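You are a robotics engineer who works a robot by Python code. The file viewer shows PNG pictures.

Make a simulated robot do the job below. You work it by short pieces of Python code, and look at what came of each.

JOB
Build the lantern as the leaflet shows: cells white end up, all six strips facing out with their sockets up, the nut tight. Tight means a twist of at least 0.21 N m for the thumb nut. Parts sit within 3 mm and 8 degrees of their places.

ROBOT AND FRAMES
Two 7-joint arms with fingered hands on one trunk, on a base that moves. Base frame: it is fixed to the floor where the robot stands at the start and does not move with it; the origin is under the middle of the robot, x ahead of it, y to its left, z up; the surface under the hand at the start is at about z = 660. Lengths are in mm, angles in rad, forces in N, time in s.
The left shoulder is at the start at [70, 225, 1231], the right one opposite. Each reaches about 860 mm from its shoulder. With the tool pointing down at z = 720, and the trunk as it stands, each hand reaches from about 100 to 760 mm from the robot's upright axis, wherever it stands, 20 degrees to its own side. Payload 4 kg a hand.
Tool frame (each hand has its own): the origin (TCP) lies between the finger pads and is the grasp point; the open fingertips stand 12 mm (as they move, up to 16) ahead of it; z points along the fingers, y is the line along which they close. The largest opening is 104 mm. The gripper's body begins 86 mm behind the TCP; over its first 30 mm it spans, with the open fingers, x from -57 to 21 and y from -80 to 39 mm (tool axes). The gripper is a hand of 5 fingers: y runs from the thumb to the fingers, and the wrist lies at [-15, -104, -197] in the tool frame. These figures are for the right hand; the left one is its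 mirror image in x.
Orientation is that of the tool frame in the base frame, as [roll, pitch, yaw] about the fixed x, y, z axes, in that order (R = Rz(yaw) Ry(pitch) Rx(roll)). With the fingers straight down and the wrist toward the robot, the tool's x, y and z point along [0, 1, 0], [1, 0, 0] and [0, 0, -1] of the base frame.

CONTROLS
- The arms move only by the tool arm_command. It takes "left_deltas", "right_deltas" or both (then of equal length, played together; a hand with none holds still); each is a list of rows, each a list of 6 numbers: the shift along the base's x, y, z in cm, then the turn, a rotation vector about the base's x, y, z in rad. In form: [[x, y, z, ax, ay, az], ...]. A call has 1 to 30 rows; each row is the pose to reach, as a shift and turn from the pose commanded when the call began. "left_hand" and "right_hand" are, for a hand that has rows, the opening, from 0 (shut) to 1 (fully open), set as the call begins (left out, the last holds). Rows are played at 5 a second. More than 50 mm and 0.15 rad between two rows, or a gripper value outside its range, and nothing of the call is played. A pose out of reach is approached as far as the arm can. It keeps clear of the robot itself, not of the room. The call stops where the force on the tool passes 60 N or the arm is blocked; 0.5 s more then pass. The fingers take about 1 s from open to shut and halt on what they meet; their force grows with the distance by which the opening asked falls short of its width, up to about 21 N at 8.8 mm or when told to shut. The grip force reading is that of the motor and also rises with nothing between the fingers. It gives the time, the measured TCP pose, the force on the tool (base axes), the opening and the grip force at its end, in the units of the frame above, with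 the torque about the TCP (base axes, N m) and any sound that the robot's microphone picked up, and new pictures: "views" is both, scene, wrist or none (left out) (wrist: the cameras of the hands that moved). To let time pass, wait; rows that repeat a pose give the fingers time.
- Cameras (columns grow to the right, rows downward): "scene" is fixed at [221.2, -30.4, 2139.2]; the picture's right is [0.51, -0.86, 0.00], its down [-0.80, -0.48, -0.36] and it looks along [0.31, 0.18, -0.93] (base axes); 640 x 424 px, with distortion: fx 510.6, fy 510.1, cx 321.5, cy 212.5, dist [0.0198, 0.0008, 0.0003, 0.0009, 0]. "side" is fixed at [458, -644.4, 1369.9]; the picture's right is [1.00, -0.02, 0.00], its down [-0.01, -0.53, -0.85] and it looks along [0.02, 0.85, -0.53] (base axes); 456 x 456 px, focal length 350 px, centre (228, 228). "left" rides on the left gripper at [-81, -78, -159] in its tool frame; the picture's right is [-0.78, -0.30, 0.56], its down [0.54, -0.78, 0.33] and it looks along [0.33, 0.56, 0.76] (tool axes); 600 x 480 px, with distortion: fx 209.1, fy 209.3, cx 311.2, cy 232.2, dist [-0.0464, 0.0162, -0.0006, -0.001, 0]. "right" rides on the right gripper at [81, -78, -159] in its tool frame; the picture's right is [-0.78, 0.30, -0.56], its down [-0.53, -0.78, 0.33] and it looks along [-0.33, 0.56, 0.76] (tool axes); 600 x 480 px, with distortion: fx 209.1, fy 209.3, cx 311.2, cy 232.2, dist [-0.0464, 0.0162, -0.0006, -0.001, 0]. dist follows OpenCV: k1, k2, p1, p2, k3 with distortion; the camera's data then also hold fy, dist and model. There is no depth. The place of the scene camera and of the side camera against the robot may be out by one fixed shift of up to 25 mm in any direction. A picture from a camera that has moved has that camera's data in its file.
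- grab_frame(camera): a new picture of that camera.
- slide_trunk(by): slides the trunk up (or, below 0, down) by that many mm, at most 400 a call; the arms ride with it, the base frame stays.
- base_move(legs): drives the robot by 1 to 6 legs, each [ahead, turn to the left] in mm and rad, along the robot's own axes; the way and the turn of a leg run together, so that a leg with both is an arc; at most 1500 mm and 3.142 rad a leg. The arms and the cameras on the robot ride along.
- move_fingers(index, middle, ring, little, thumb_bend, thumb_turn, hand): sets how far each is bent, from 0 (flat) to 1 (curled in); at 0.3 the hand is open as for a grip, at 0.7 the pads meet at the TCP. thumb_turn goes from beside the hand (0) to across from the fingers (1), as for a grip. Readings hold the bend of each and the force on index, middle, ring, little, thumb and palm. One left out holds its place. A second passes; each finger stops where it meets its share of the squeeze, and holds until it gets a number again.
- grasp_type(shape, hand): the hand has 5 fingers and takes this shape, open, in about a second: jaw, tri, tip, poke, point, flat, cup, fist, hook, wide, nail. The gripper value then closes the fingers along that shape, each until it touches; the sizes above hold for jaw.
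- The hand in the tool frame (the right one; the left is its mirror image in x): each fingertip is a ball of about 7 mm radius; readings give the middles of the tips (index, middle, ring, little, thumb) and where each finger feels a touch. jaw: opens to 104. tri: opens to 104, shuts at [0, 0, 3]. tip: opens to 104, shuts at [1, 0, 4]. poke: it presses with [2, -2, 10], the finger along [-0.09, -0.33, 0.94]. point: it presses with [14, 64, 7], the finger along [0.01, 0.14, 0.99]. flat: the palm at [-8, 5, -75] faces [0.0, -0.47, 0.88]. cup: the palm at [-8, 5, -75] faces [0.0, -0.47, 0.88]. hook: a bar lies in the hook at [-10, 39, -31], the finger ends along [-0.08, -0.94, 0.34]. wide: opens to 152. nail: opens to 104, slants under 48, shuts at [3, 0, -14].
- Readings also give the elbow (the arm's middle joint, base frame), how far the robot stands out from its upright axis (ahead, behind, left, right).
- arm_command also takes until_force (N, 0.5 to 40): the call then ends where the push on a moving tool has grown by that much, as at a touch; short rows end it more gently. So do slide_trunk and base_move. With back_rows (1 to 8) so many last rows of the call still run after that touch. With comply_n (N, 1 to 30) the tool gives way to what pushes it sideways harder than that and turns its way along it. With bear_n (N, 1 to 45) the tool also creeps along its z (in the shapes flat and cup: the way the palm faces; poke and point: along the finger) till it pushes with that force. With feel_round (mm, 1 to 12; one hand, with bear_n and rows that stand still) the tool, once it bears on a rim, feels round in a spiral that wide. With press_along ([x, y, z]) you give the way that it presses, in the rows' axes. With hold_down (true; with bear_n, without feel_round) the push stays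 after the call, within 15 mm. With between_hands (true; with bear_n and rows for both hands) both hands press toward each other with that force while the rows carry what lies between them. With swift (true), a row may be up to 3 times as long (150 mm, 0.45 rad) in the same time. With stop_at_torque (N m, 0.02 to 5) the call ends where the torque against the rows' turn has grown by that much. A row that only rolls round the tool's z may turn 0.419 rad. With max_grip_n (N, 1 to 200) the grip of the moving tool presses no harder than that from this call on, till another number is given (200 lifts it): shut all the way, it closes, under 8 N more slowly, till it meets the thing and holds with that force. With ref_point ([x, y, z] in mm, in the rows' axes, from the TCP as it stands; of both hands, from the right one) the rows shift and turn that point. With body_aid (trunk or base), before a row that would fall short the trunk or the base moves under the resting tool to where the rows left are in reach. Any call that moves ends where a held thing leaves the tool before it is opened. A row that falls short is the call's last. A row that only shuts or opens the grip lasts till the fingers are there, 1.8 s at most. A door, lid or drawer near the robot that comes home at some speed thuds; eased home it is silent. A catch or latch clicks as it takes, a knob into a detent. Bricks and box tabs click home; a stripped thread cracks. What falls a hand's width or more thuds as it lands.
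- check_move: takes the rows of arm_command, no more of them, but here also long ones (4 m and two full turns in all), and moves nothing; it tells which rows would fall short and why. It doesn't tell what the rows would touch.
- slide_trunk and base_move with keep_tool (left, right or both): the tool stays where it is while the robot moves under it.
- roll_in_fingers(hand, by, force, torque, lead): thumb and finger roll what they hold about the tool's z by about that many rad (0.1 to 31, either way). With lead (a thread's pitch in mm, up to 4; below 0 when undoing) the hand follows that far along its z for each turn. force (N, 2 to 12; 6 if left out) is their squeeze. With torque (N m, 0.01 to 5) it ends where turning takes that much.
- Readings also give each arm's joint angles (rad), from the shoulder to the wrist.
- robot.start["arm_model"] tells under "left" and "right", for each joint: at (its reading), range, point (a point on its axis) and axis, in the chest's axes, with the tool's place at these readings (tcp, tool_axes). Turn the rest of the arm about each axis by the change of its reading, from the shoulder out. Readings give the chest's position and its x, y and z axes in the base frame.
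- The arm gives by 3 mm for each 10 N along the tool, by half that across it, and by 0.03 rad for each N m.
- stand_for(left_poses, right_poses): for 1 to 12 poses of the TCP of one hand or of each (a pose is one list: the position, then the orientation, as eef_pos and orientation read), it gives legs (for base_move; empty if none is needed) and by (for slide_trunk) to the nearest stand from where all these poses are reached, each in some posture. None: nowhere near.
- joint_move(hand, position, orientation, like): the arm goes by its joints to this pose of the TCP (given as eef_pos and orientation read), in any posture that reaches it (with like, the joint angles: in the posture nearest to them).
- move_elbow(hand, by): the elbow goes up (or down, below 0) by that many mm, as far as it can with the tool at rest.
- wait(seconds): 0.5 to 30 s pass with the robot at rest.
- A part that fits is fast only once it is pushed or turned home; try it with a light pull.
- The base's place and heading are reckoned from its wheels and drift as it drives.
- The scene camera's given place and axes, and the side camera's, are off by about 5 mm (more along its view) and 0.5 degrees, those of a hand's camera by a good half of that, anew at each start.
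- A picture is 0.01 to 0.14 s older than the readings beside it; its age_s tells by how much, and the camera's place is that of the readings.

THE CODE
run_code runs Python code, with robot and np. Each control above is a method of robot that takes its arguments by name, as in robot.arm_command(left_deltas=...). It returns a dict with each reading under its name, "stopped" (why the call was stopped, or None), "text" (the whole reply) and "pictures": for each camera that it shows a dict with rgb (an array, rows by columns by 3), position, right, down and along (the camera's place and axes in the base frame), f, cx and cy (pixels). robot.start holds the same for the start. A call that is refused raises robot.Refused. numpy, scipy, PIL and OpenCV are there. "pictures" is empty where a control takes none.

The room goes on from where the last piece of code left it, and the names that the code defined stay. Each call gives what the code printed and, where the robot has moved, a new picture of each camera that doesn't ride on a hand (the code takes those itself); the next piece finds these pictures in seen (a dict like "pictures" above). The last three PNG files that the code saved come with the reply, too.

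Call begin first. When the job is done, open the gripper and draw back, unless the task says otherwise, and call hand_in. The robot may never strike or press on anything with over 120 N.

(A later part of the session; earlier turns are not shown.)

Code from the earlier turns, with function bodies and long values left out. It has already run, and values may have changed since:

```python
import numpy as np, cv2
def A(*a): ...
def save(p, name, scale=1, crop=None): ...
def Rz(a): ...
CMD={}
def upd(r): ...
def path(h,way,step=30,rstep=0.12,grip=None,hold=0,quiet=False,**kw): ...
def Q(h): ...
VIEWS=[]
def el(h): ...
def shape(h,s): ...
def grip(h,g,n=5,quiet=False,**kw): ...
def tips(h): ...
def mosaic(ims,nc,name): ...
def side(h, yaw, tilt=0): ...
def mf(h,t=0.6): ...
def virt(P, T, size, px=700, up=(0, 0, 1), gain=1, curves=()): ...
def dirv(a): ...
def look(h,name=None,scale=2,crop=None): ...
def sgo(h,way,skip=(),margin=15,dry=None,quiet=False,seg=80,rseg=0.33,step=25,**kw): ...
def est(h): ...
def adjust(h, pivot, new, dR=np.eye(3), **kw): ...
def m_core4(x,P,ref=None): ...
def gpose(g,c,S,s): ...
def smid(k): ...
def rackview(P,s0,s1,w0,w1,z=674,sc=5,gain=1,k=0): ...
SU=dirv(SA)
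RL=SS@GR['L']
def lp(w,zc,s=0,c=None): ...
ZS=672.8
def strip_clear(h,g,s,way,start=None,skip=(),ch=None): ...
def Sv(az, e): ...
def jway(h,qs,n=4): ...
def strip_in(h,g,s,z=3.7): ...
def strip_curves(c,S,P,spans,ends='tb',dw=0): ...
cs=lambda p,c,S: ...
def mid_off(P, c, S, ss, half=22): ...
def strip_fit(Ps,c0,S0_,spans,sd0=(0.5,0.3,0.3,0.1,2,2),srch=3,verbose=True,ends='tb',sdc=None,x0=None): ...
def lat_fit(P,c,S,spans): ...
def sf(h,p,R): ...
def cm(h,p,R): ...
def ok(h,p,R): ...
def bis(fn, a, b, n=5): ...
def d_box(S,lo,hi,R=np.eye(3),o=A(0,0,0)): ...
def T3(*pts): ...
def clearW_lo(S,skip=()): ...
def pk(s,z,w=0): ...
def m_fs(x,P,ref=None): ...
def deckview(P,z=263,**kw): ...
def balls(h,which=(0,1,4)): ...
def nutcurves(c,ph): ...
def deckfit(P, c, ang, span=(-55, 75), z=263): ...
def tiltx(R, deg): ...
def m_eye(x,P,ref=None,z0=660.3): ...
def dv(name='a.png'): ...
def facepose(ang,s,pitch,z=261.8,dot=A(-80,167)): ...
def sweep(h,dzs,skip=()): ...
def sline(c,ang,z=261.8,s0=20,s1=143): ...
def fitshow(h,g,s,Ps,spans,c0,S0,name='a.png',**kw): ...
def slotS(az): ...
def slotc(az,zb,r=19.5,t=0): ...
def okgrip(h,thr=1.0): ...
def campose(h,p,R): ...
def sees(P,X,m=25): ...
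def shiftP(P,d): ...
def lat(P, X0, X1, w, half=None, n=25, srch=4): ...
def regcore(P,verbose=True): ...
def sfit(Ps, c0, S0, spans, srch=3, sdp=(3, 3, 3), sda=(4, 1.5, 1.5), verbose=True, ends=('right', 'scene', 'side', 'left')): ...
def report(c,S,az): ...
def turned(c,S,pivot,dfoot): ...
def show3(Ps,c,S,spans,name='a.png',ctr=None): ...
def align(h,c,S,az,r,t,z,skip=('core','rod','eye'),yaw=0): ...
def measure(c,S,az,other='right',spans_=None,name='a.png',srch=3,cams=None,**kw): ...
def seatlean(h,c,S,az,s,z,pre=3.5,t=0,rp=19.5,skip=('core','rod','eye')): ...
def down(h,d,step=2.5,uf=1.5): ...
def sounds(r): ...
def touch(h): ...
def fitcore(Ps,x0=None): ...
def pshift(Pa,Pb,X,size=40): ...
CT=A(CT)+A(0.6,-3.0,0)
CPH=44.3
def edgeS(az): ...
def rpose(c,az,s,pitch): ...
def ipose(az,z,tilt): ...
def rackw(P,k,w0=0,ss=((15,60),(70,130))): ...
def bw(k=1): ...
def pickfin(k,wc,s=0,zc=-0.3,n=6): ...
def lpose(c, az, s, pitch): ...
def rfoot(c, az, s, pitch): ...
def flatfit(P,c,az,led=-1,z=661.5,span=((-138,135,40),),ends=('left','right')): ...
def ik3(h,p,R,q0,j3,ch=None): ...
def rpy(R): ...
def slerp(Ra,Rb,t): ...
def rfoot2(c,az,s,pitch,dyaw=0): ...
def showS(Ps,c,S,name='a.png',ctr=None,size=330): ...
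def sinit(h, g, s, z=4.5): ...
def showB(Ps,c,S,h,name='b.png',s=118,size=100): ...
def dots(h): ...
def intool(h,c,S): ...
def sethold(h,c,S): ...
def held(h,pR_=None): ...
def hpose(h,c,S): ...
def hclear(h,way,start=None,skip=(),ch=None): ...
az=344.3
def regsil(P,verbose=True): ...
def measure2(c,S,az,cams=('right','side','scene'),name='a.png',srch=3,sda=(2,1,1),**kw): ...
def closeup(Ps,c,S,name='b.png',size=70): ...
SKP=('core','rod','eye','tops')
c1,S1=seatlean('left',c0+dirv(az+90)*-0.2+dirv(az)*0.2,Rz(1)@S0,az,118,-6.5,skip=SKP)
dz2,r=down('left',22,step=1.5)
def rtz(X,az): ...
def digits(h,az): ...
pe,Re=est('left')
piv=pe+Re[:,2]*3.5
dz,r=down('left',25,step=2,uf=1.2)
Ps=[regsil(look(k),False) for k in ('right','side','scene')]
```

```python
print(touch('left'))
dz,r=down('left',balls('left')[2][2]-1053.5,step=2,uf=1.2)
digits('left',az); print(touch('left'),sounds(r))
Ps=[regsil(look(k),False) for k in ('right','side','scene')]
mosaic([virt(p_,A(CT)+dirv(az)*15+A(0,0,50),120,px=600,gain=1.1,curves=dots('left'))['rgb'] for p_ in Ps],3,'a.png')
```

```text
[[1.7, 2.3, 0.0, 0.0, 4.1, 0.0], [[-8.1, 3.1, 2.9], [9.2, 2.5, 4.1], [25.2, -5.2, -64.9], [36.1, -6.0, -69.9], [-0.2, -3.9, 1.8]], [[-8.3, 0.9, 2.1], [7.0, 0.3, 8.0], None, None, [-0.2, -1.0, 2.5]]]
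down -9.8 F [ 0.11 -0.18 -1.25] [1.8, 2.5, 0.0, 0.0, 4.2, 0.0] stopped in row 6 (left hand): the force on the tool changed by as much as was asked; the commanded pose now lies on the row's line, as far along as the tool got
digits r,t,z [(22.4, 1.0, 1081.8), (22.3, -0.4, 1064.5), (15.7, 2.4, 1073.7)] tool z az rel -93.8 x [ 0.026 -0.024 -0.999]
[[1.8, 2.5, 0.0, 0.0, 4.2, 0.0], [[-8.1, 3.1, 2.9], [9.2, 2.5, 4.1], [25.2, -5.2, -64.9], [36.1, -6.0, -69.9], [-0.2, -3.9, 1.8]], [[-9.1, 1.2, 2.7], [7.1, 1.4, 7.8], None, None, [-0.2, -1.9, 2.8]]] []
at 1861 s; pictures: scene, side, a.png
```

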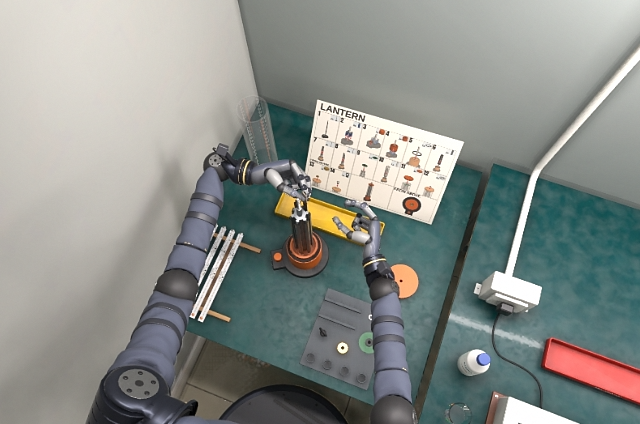

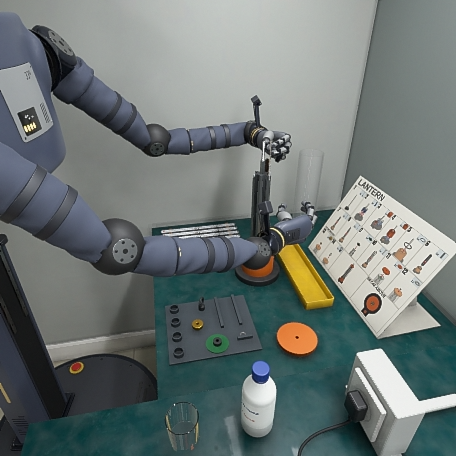

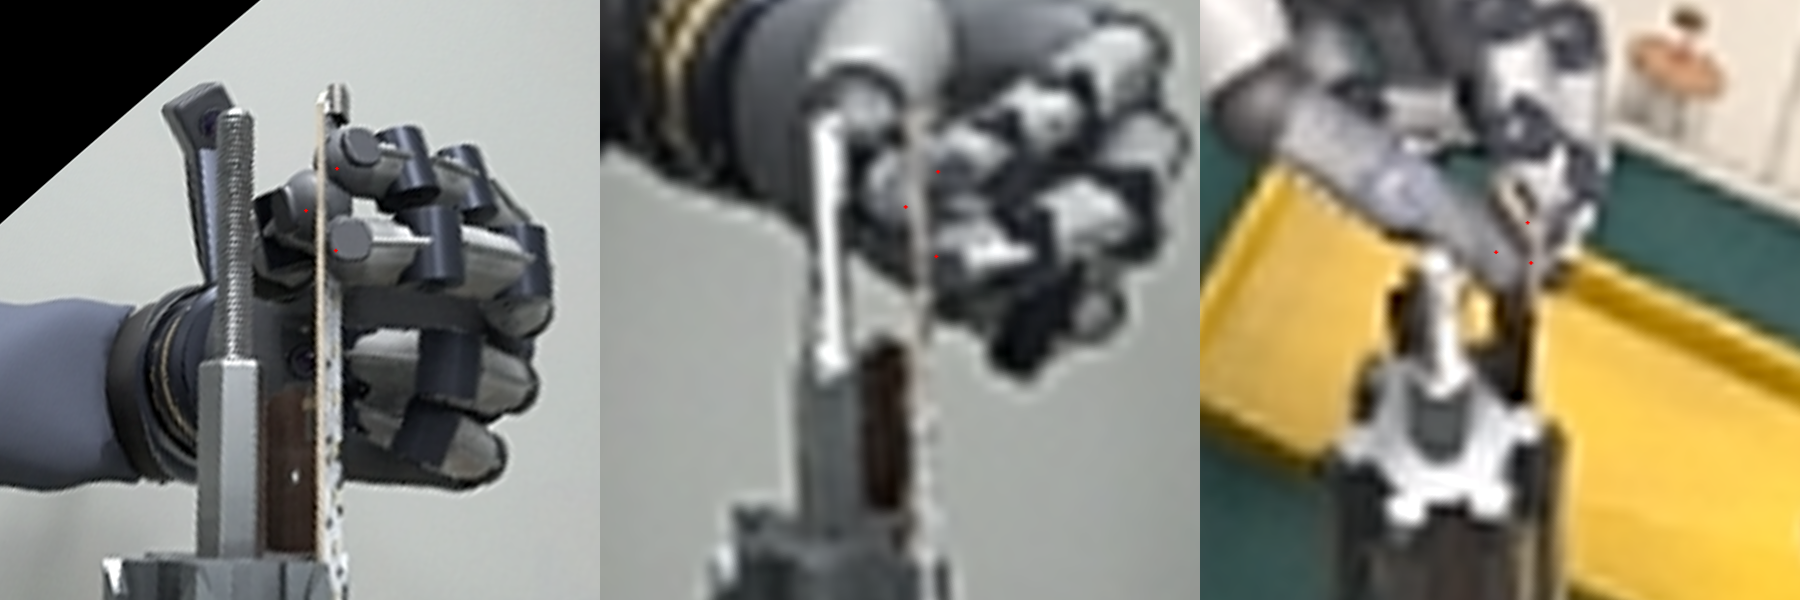

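```python
Pr,Psd,Psc=look('right'),look('side'),look('scene'); Pl=look('left')
old=[v for v in VIEWS if v.get('h')=='scene' and 'rgb' in v][-8]
mosaic([virt(p_,A(572,241,700),260,px=600,gain=1.1)['rgb'] for p_ in (old,Psc)]+[virt(Psc,A(CT),90,px=600,curves=[np.vstack(m_core4(np.r_[CT,CPH],Psc))[::2]])['rgb']],3,'a.png')
pe,Re=est('left')
mosaic([virt(Pr,pe,60,px=640,gain=1.6)['rgb'],virt(Pl,pe,90,px=640,gain=1.4)['rgb'],virt(Pr,A(CT),80,px=640,gain=1.4,curves=[np.vstack(m_core4(np.r_[CT,CPH],Pr))[::2]])['rgb']],3,'b.png')
print(mf('left'))
```

```text
[ 0.21  0.01 -0.73]
at 1862 s; pictures: scene, side, a.png, b.png
```

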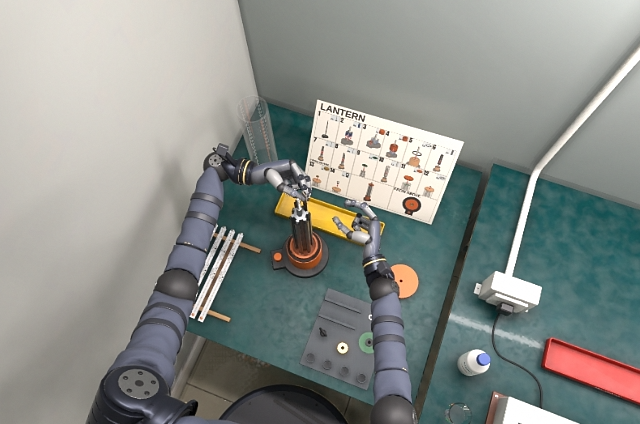

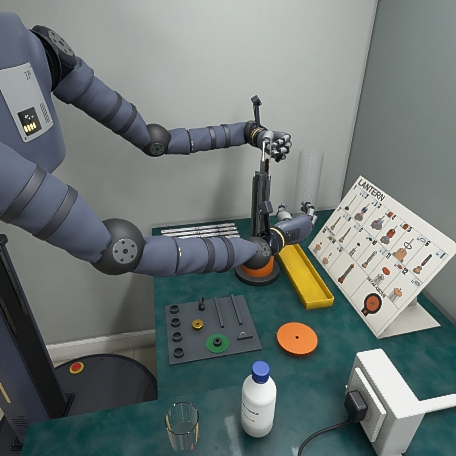

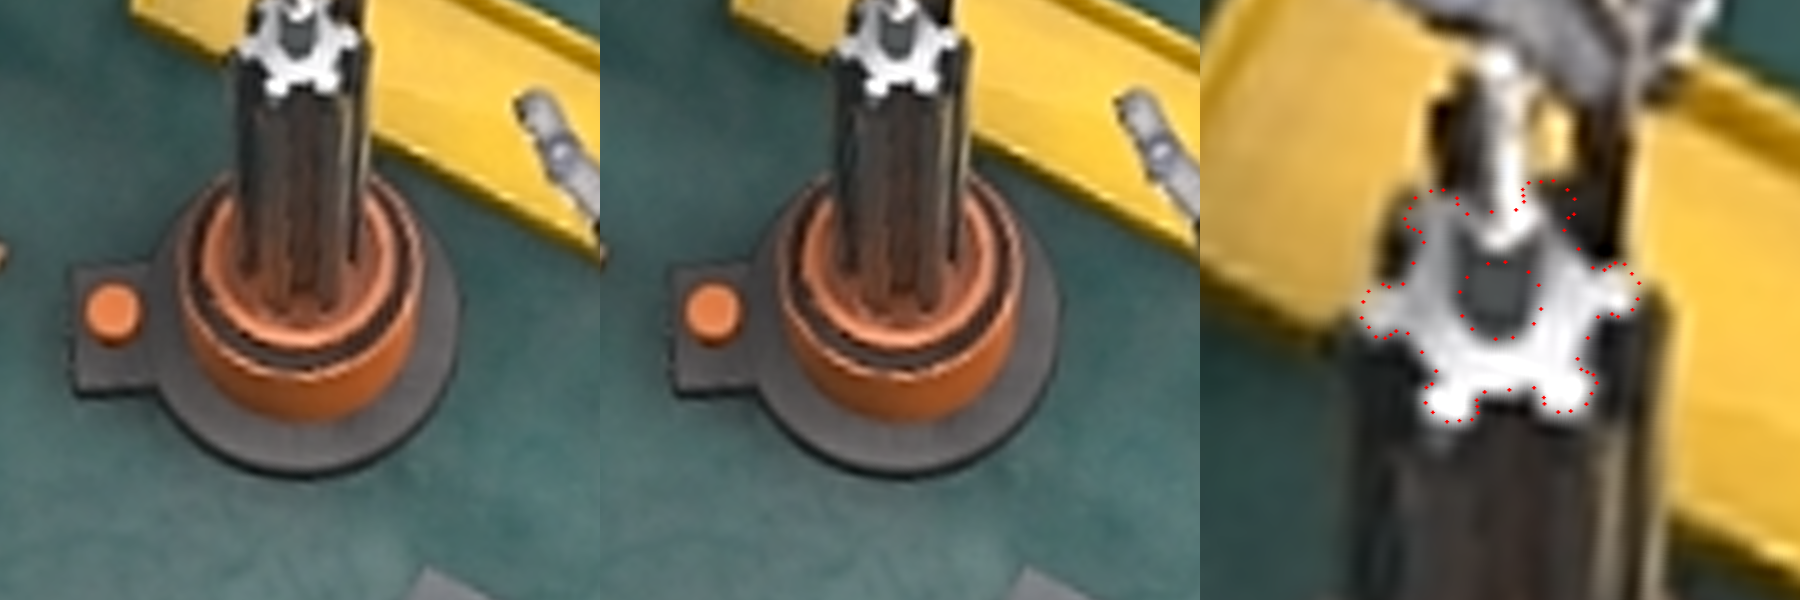

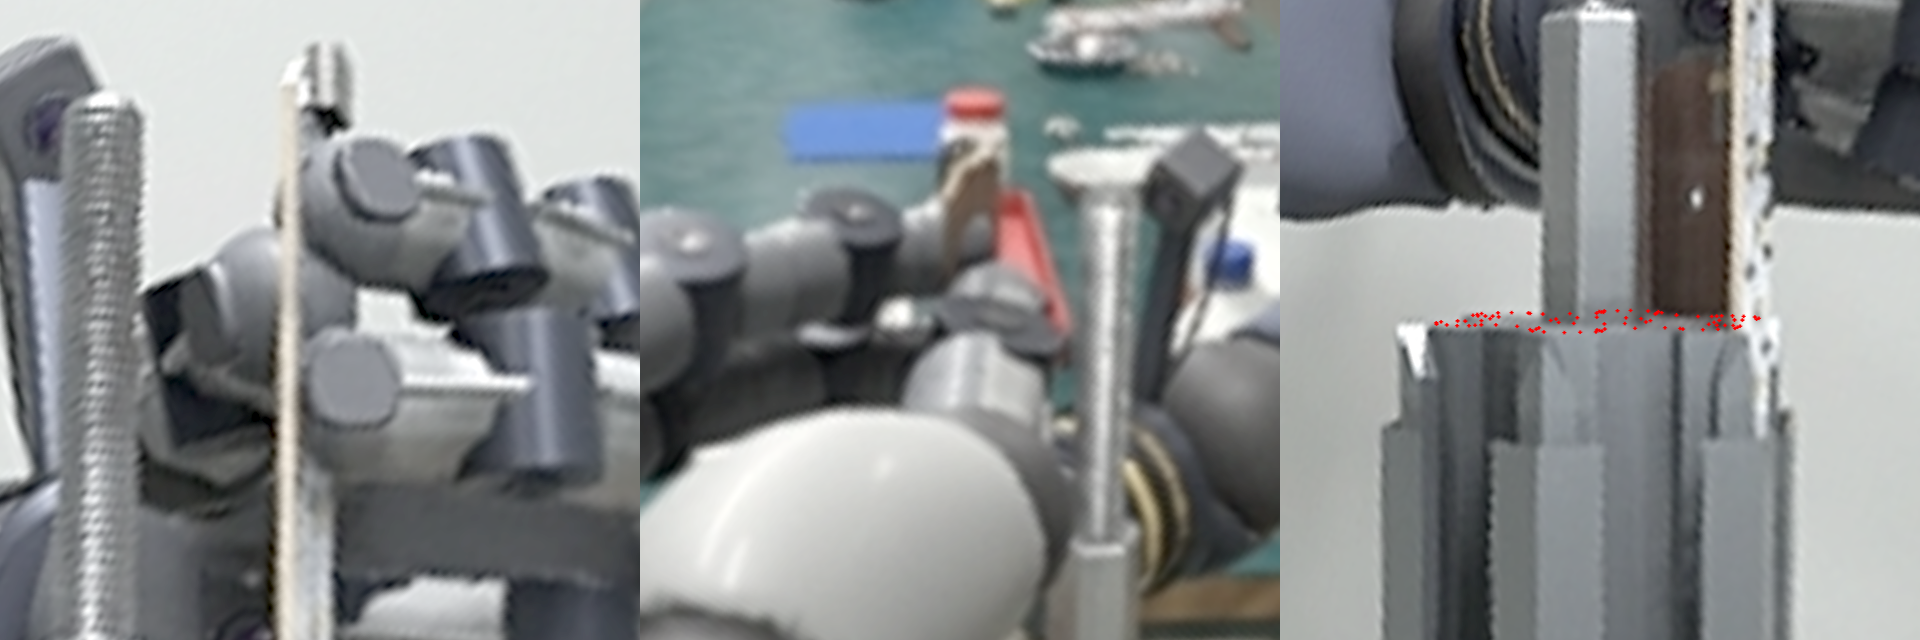

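```python
dz,r=down('left',balls('left')[2][2]-1054,step=2,uf=2)
digits('left',az); print(touch('left'),sounds(r))
Pr,Psd,Psc=look('right'),look('side'),look('scene'); Pl=look('left')
pe,Re=est('left')
mosaic([virt(Pr,pe,60,px=640,gain=2.0)['rgb'],virt(Pl,pe,90,px=640,gain=1.4)['rgb'],virt(Psc,pe,90,px=640,gain=1.2,curves=dots('left'))['rgb']],3,'b.png')
```

```text
down -18.5 F [ 0.66 -0.3   0.12] [2.3, 2.8, 0.1, 0.0, 4.0, 0.0] None
digits r,t,z [(23.1, 1.4, 1063.3), (23.0, 0.0, 1046.0), (14.7, 2.7, 1055.3)] tool z az rel -93.7 x [ 0.027 -0.023 -0.999]
[[2.3, 2.8, 0.1, 0.0, 4.0, 0.0], [[-8.1, 3.1, 2.9], [9.2, 2.5, 4.1], [25.2, -5.2, -64.9], [36.1, -6.0, -69.9], [-0.4, -5.6, 2.1]], [[-8.9, -0.4, 3.6], [5.7, -0.9, 8.1], None, None, [0.0, -1.7, 1.8]]] []
at 1865 s; pictures: scene, side, b.png
```

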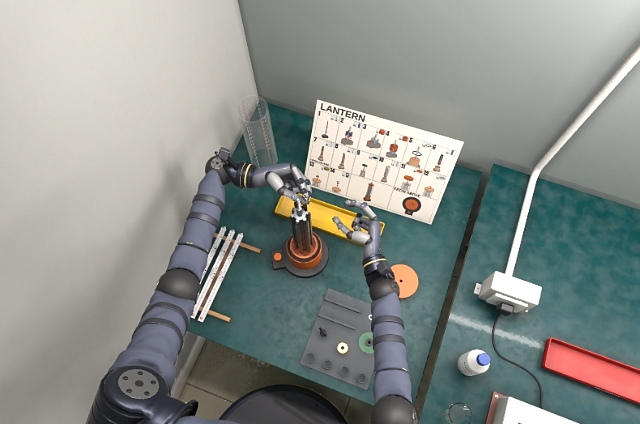

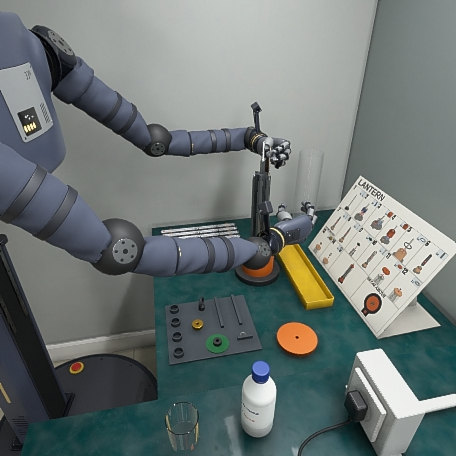

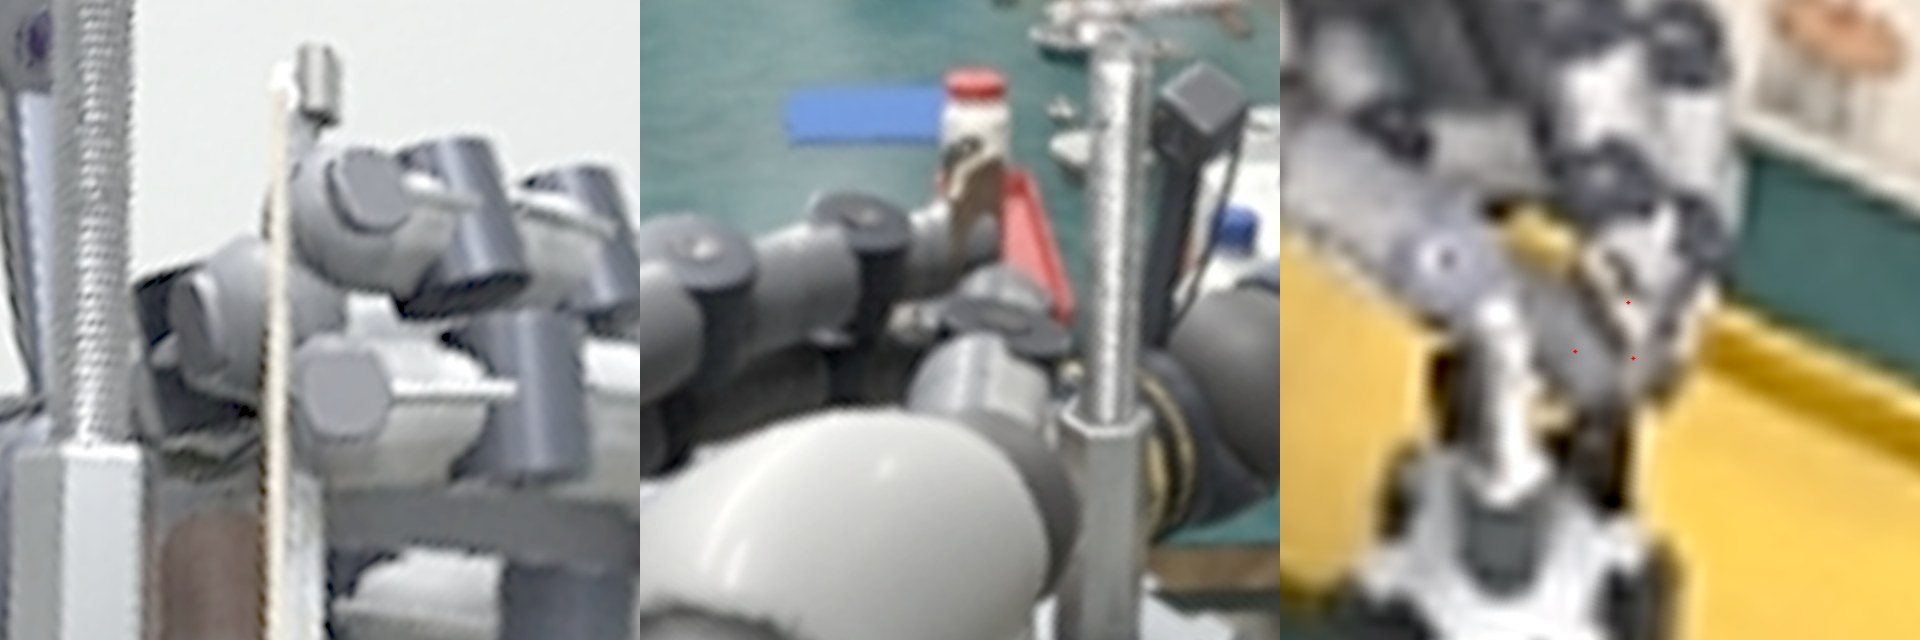

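```python
pe,Re=CMD['left']
r=path('left',[(pe+dirv(az)*2.2,Re)],step=1.2,grip=0.036,hold=4)
digits('left',az); print(touch('left'),sounds(r))
Pr,Psd,Psc=look('right'),look('side'),look('scene'); Pl=look('left')
mosaic([virt(p_,A(CT)+dirv(az)*15+A(0,0,40),110,px=600,gain=1.3,curves=dots('left'))['rgb'] for p_ in (Pr,Psd,Psc)],3,'a.png')
```

```text
L t=1867 p [595.7, 240.4, 1054.4] F [-0.3, 0.1, -1.6] T [0.03, 0.0, 0.0] gap 1.8 grip 0.1 ff [0.3, 0.0, 0.0, 0.0, 0.2, 0.0]  
digits r,t,z [(29.4, -0.3, 1063.6), (30.0, -0.8, 1044.8), (14.6, 2.4, 1054.0)] tool z az rel -93.8 x [ 0.027 -0.024 -0.999]
[[0.3, 0.0, 0.0, 0.0, 0.2, 0.0], [[-9.0, 7.3, 4.2], [9.8, 7.3, 4.4], [25.2, -5.2, -64.9], [36.1, -6.0, -69.9], [0.1, -8.0, 2.4]], [[-8.9, -0.4, 3.6], [5.7, -0.9, 8.1], None, None, [0.0, -1.7, 1.8]]] []
at 1867 s; pictures: scene, side, a.png
```

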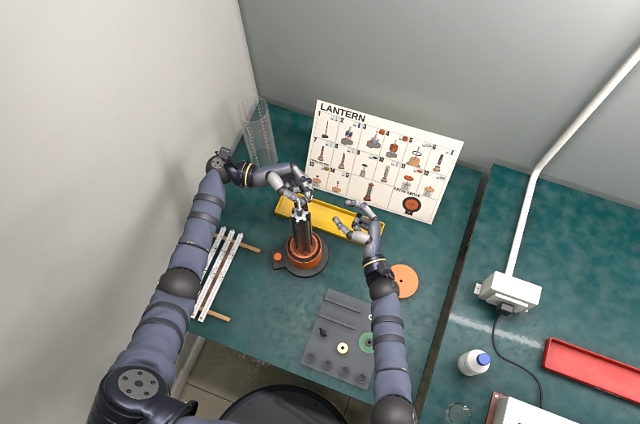

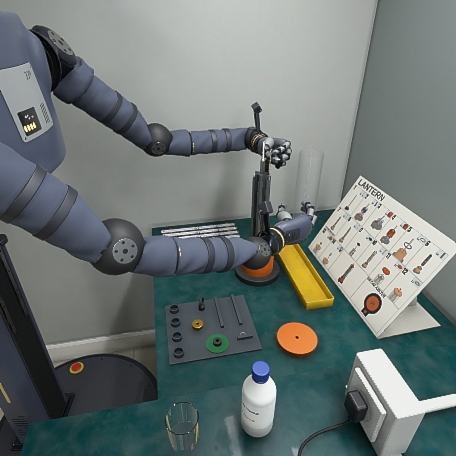

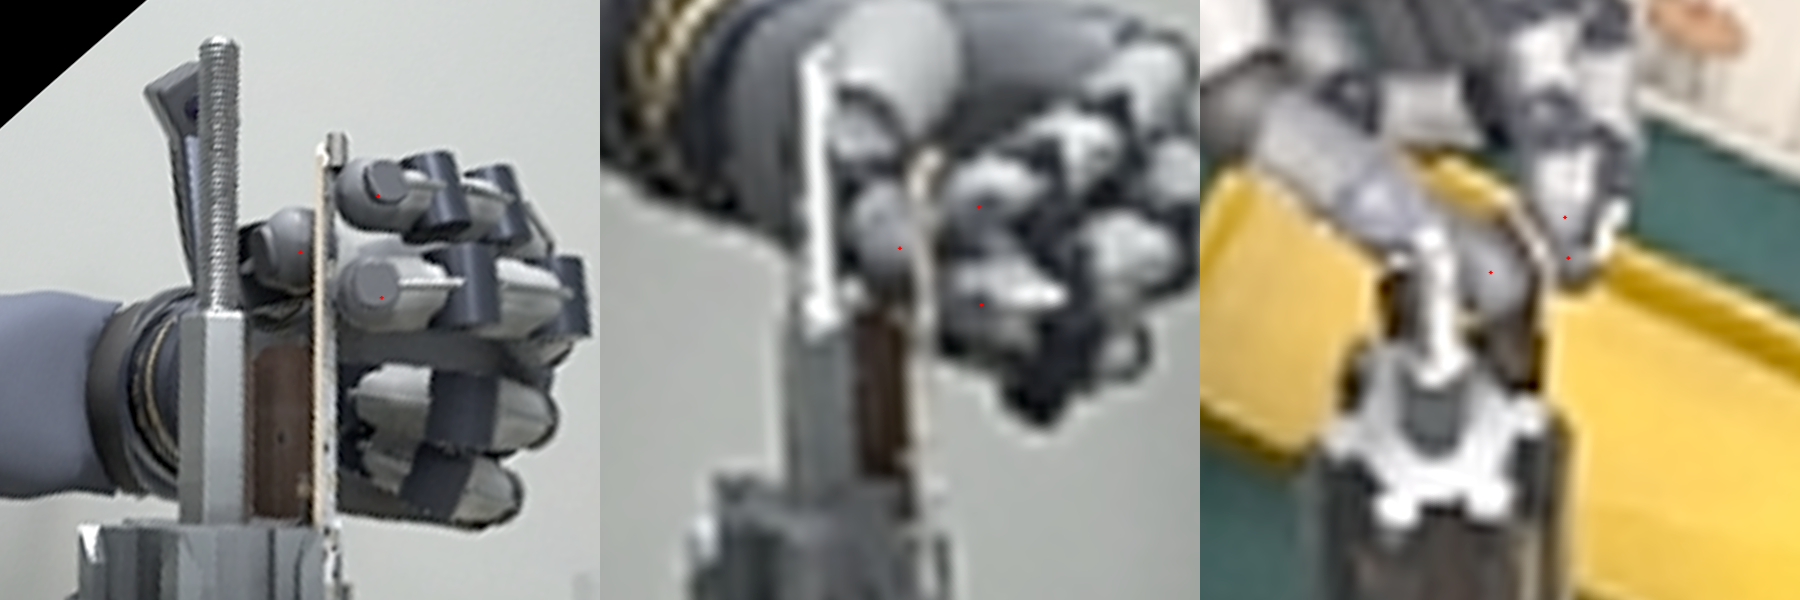

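```python
r=upd(robot.move_fingers(index=0.6,middle=0.6,hand='left')); print(sounds(r),touch('left'))
Pr,Psd,Psc=look('right'),look('side'),look('scene'); Pl=look('left')
mosaic([virt(p_,A(CT)+dirv(az)*15+A(0,0,40),110,px=600,gain=1.3,curves=dots('left'))['rgb'] for p_ in (Pr,Psd,Psc)],3,'a.png')
```

```text
[] [[0.0, 0.0, 0.0, 0.0, 0.2, 0.0], [[-6.3, 13.0, 2.9], [10.9, 13.8, 4.1], [25.2, -5.2, -64.9], [36.1, -6.0, -69.9], [0.1, -8.0, 2.4]], [[-8.9, -0.4, 3.6], [5.7, -0.9, 8.1], None, None, [0.0, -1.7, 1.8]]]
at 1868 s; pictures: scene, side, a.png
```

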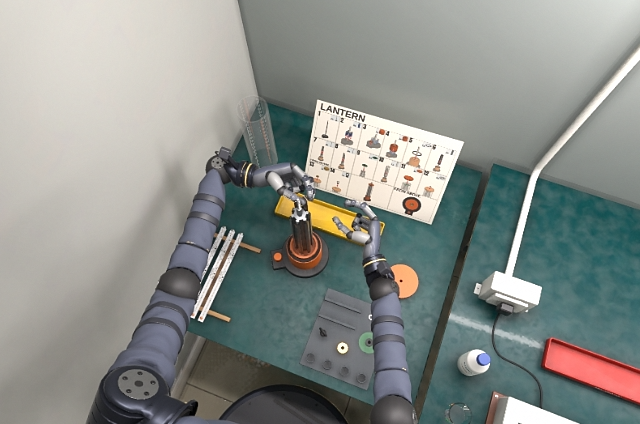

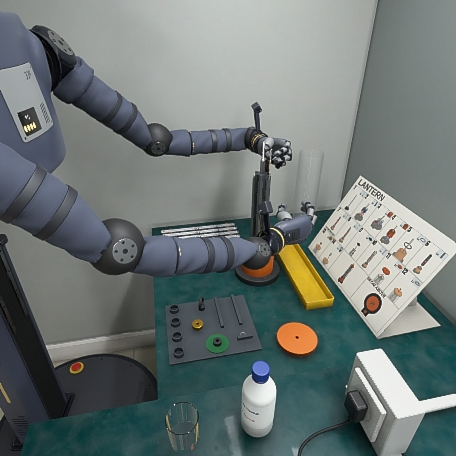

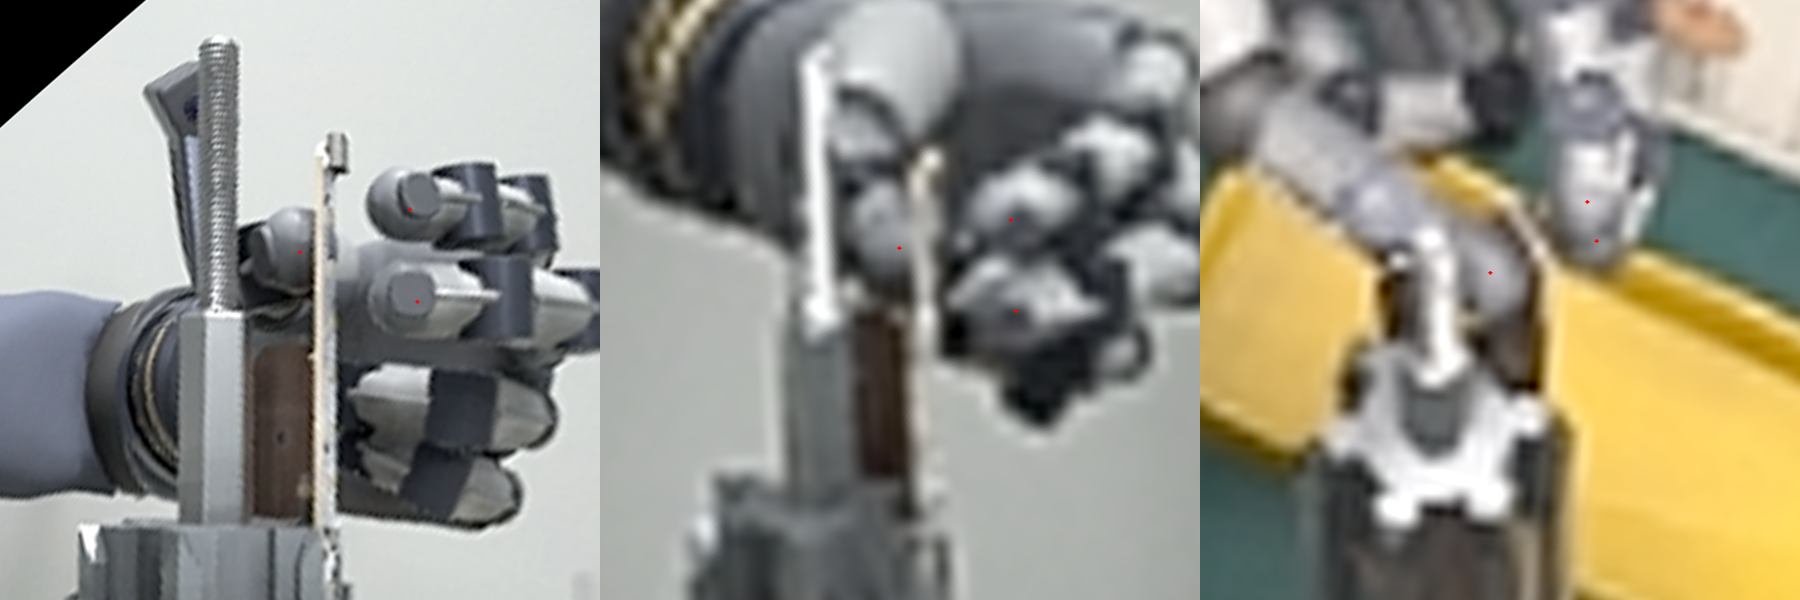

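```python
pe,Re=CMD['left']; d=-Re[:,2]*np.cos(np.radians(22))-Re[:,1]*np.sin(np.radians(22))
r=path('left',[(pe+d*9,Re)],step=1.5,hold=3,until_force=2.5); print(sounds(r),touch('left')[0])
Pr,Psd,Psc=look('right'),look('side'),look('scene')
mosaic([virt(p_,A(CT)+dirv(az)*15+A(0,0,40),110,px=600,gain=1.3,curves=dots('left'))['rgb'] for p_ in (Pr,Psd,Psc)],3,'a.png')
```

```text
L t=1870 p [595.1, 249.0, 1053.9] F [0.7, -0.5, -0.7] T [0.02, 0.01, 0.01] gap 12.8 grip 0.2 ff [0.1, 0.0, 0.1, 0.1, 0.0, 0.0]  
[] [0.1, 0.0, 0.1, 0.1, 0.0, 0.0]
at 1870 s; pictures: scene, side, a.png
```

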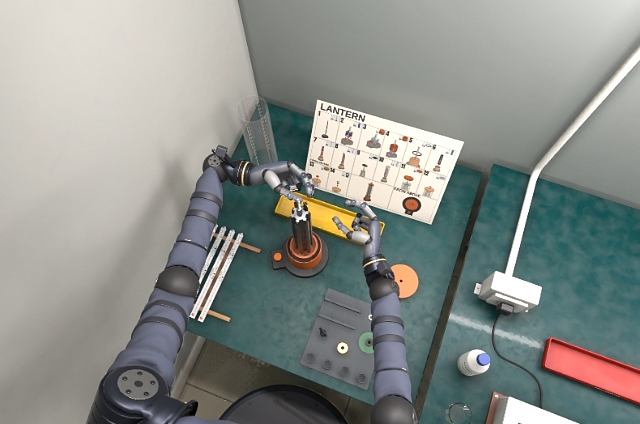

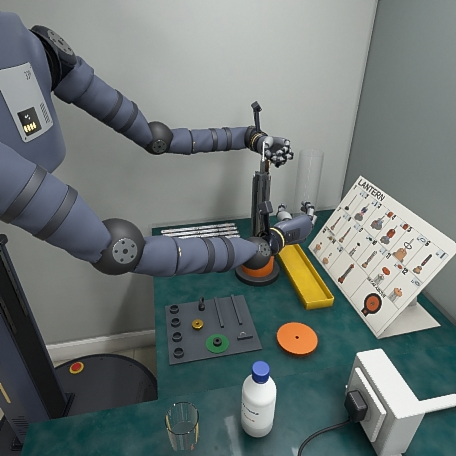

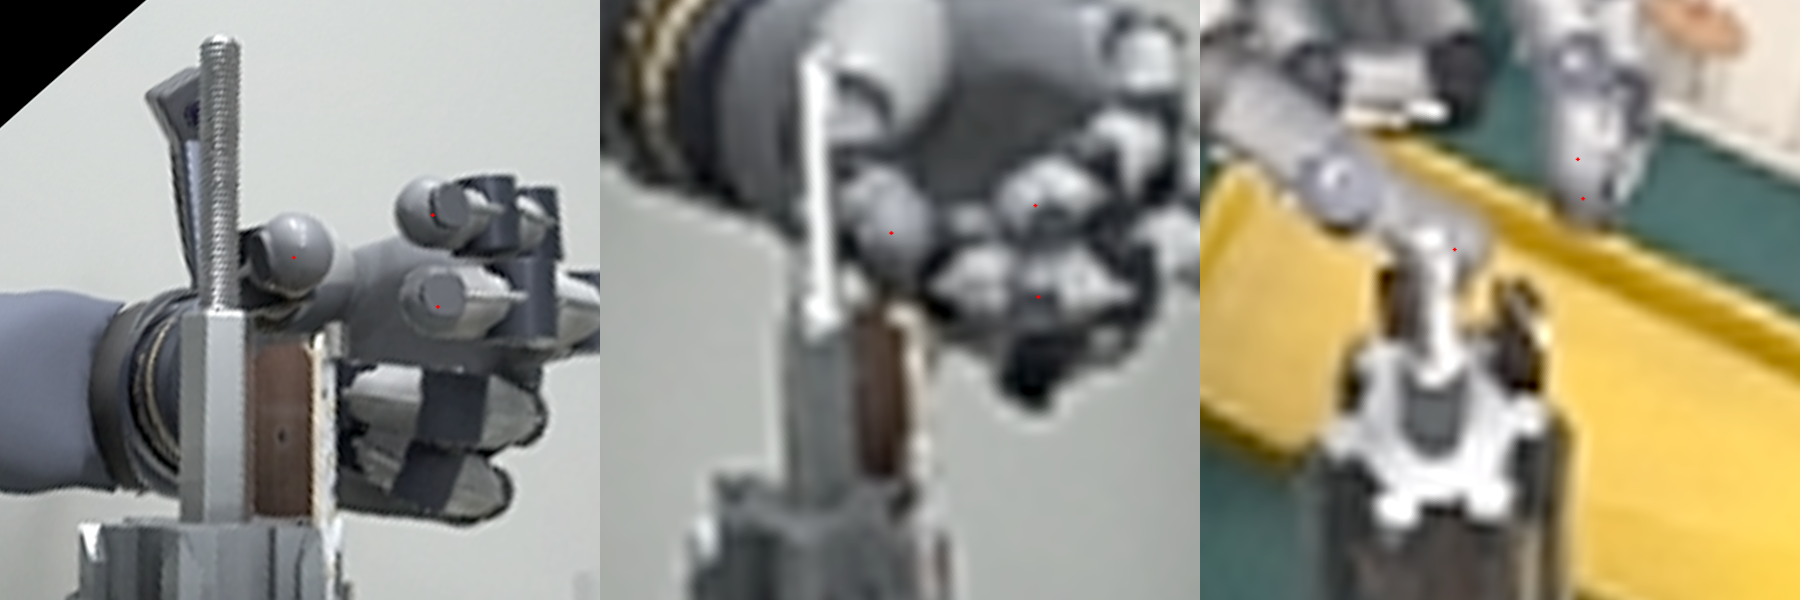

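```python
pe,Re=CMD['left']
path('left',[(pe-Re[:,2]*18+A(0,0,4),Re)],step=4,until_force=2.5,quiet=True)
pe,Re=CMD['left']
sgo('left',[(pe-Re[:,2]*25+A(0,0,25),Re)],skip=SKP,quiet=True)
sgo('left',[(A(520,330,1080),side('left',-85,10))],quiet=True)
Pr=regsil(look('right'))
mosaic([virt(Pr,A(CT)+A(0,0,20),110,px=600,gain=1.3,curves=[np.array([A(CT[0],CT[1],1041)+dirv(a_)*21 for a_ in (44.3,344.3)])])['rgb'],virt(Pr,A(CT)+A(0,0,-130),330,px=600,gain=1.3)['rgb']],2,'a.png')
for w in [(A(570,70,940),side('right',90,0)),(A(430,-20,930),side('right',100,0))]: sgo('right',[w],quiet=True)
el('right'); el('left')
sgo('left',[(A(431,300,1000),side('left',-55,25))])
wayK=[(A(400,330,880),side('left',-20,60)),(A(390,400,770),RL)]
sgo('left',wayK,dry=(Q('left'),CMD['left'],None))
```

```text
Traceback (most recent call last):
  File "code358", line 5, in <module>
    sgo('left',[(A(520,330,1080),side('left',-85,10))],quiet=True)
    ~~~^^^^^^^^^^^^^^^^^^^^^^^^^^^^^^^^^^^^^^^^^^^^^^^^^^^^^^^^^^^
  File "code71", line 29, in sgo
    if res[3][0]<margin or res[4]>0.01: raise RuntimeError('DRY %s e=%.3f'%(res[3],res[4]))
                                        ^^^^^^^^^^^^^^^^^^^^^^^^^^^^^^^^^^^^^^^^^^^^^^^^^^^
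RuntimeError: DRY (5.6, 'lwall') e=0.001
at 1872 s; pictures: scene, side
```

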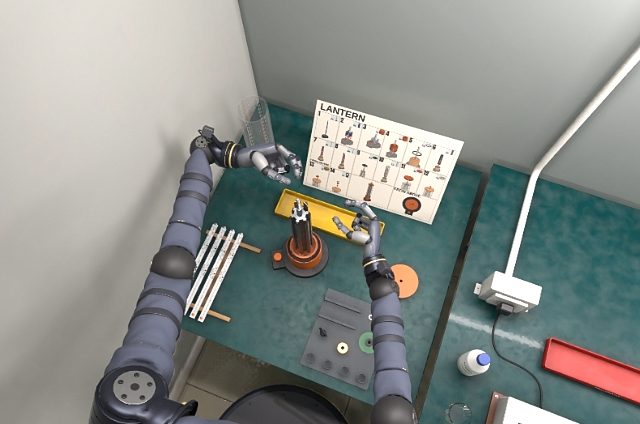

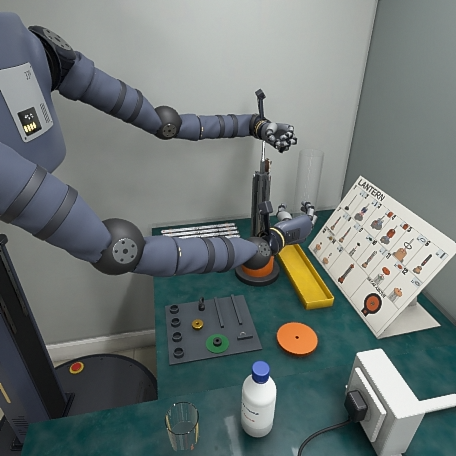

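```python
pe,Re=CMD['left']; print(pe)
w1=[(A(600,290,1160),Re),(A(520,280,1150),side('left',-70,10)),(A(431,300,1000),side('left',-55,25))]
sgo('left',w1,dry=(Q('left'),CMD['left'],None))
for w in w1: sgo('left',[w],quiet=True)
el('left')
Pr=regsil(look('right'))
mosaic([virt(Pr,A(CT)+A(0,0,20),110,px=600,gain=1.3,curves=[np.array([A(CT[0],CT[1],1041)+dirv(a_)*21 for a_ in (44.3,344.3)])])['rgb'],virt(Pr,A(CT)+A(0,0,-130),330,px=600,gain=1.3)['rgb']],2,'a.png')
for w in [(A(570,70,940),side('right',90,0)),(A(430,-20,930),side('right',100,0))]: sgo('right',[w],quiet=True)
el('right')
wayK=[(A(400,330,880),side('left',-20,60)),(A(390,400,770),RL)]
sgo('left',wayK,dry=(Q('left'),CMD['left'],None))
```

```text
[ 607.884  288.722 1082.52 ]
dry [ 431.  300. 1000.] (41.0, 'lwall') 0.001 elbow moves [-7] [-0.44  0.23  0.5   2.21  1.1  -0.83  0.6 ] elbow [-50. 308. 992.] arm/body 105 110
  q [-0.445  0.239  0.496  2.211  1.103 -0.822  0.613] elbow [-52.1, 312.5, 994.3] out [711.0, 270.0, 452.0, 308.0] chest z 1289.2 clear (np.float64(100.34002878904369), 'lwall')
right core silhouette off -1.60 hw 25.8 (25.7) g 156
  q [ 0.206  0.663 -0.881  1.597 -0.316  0.501  2.431] elbow [140.9, -415.9, 1026.6] out [496.0, 270.0, 452.0, 497.0] chest z 1288.8 clear (np.float64(51.620243841545815), 'glass')
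dry [390. 400. 770.] (67.0, 'column') 0 elbow moves [24, 10] [ 0.01 -0.02  0.24  1.66 -0.67 -1.61  1.47] elbow [ 93. 221. 959.] arm/body 110 34
at 1885 s; pictures: scene, side, a.png
```

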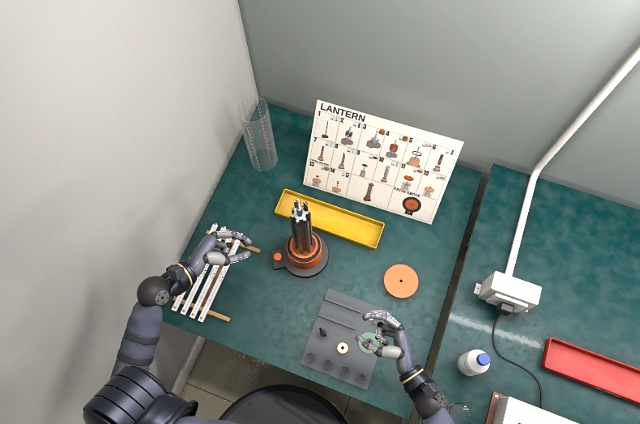

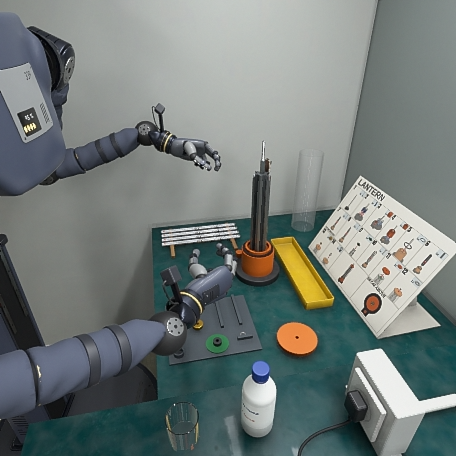

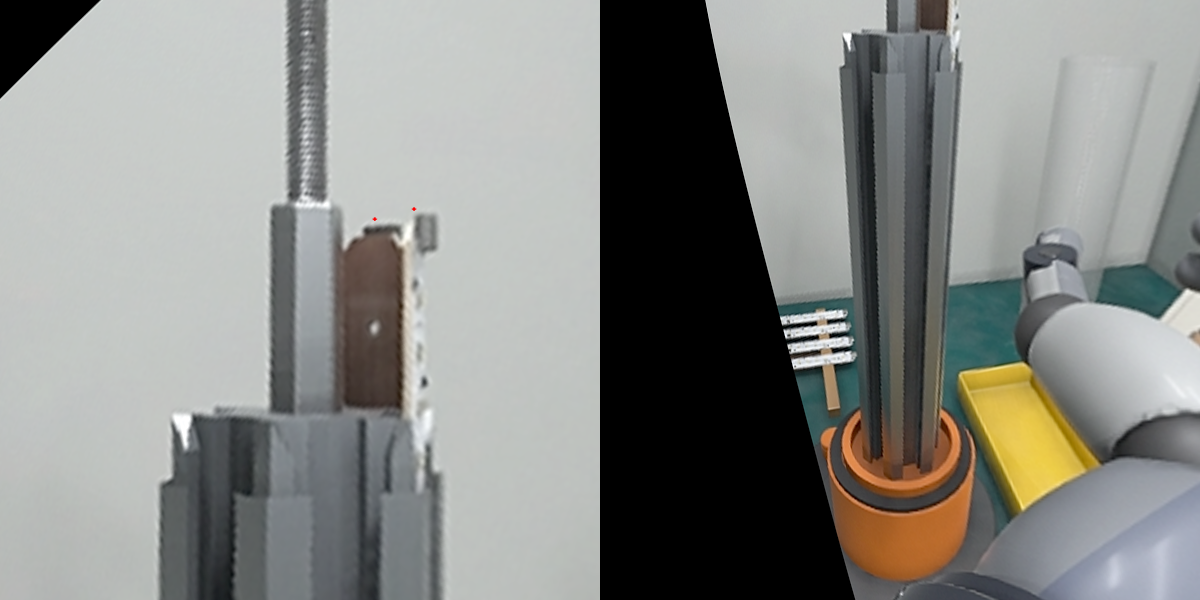

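```python
shape('left','tri'); grip('left',0.21,n=4,max_grip_n=2.5)
k=2
pK,_=lp(0,ZS+45,0,smid(k))
for w in [(A(400,330,880),side('left',-20,60)),(A(390,400,780),RL),(pK,RL)]: sgo('left',[w],quiet=True)
el('left'); print(tips('left').round(1))
Pl=look('left')
print([ (k_,rackw(Pl,k_,2)) for k_ in (2,3)])
save(rackview(Pl,-60,150,30,150,z=673.5,sc=6),'a.png')
save(virt(Pl,smid(2)+SU*30,160,px=800,gain=1.2)['rgb'],'b.png')
```

```text
L t=1889 p [431.2, 301.2, 1000.1] F [0.8, 0.3, 0.1] T [0.01, 0.01, -0.01] gap 23.0 grip 0.0 ff [0.0, 0.1, 0.0, 0.1, 0.0, 0.1]  
  q [-0.007  0.201  0.035  1.482 -0.435 -1.583  1.73 ] elbow [88.0, 291.5, 967.7] out [496.0, 270.0, 473.0, 497.0] chest z 1288.5 clear (np.float64(45.51396882947722), 'slab')
[[ -7.8  17.7   3.8]
 [  8.4  18.8   3. ]
 [ 24.6  -6.8 -56.7]
 [ 36.9  -7.6 -61.4]
 [  0.  -18.3   2.9]]
[(2, [(37.5, 2.29, 7.8), (100.0, 1.92, 7.8)]), (3, [(37.5, 1.24, 7.5), (100.0, 1.13, 7.5)])]
at 1898 s; pictures: scene, side, a.png, b.png
```

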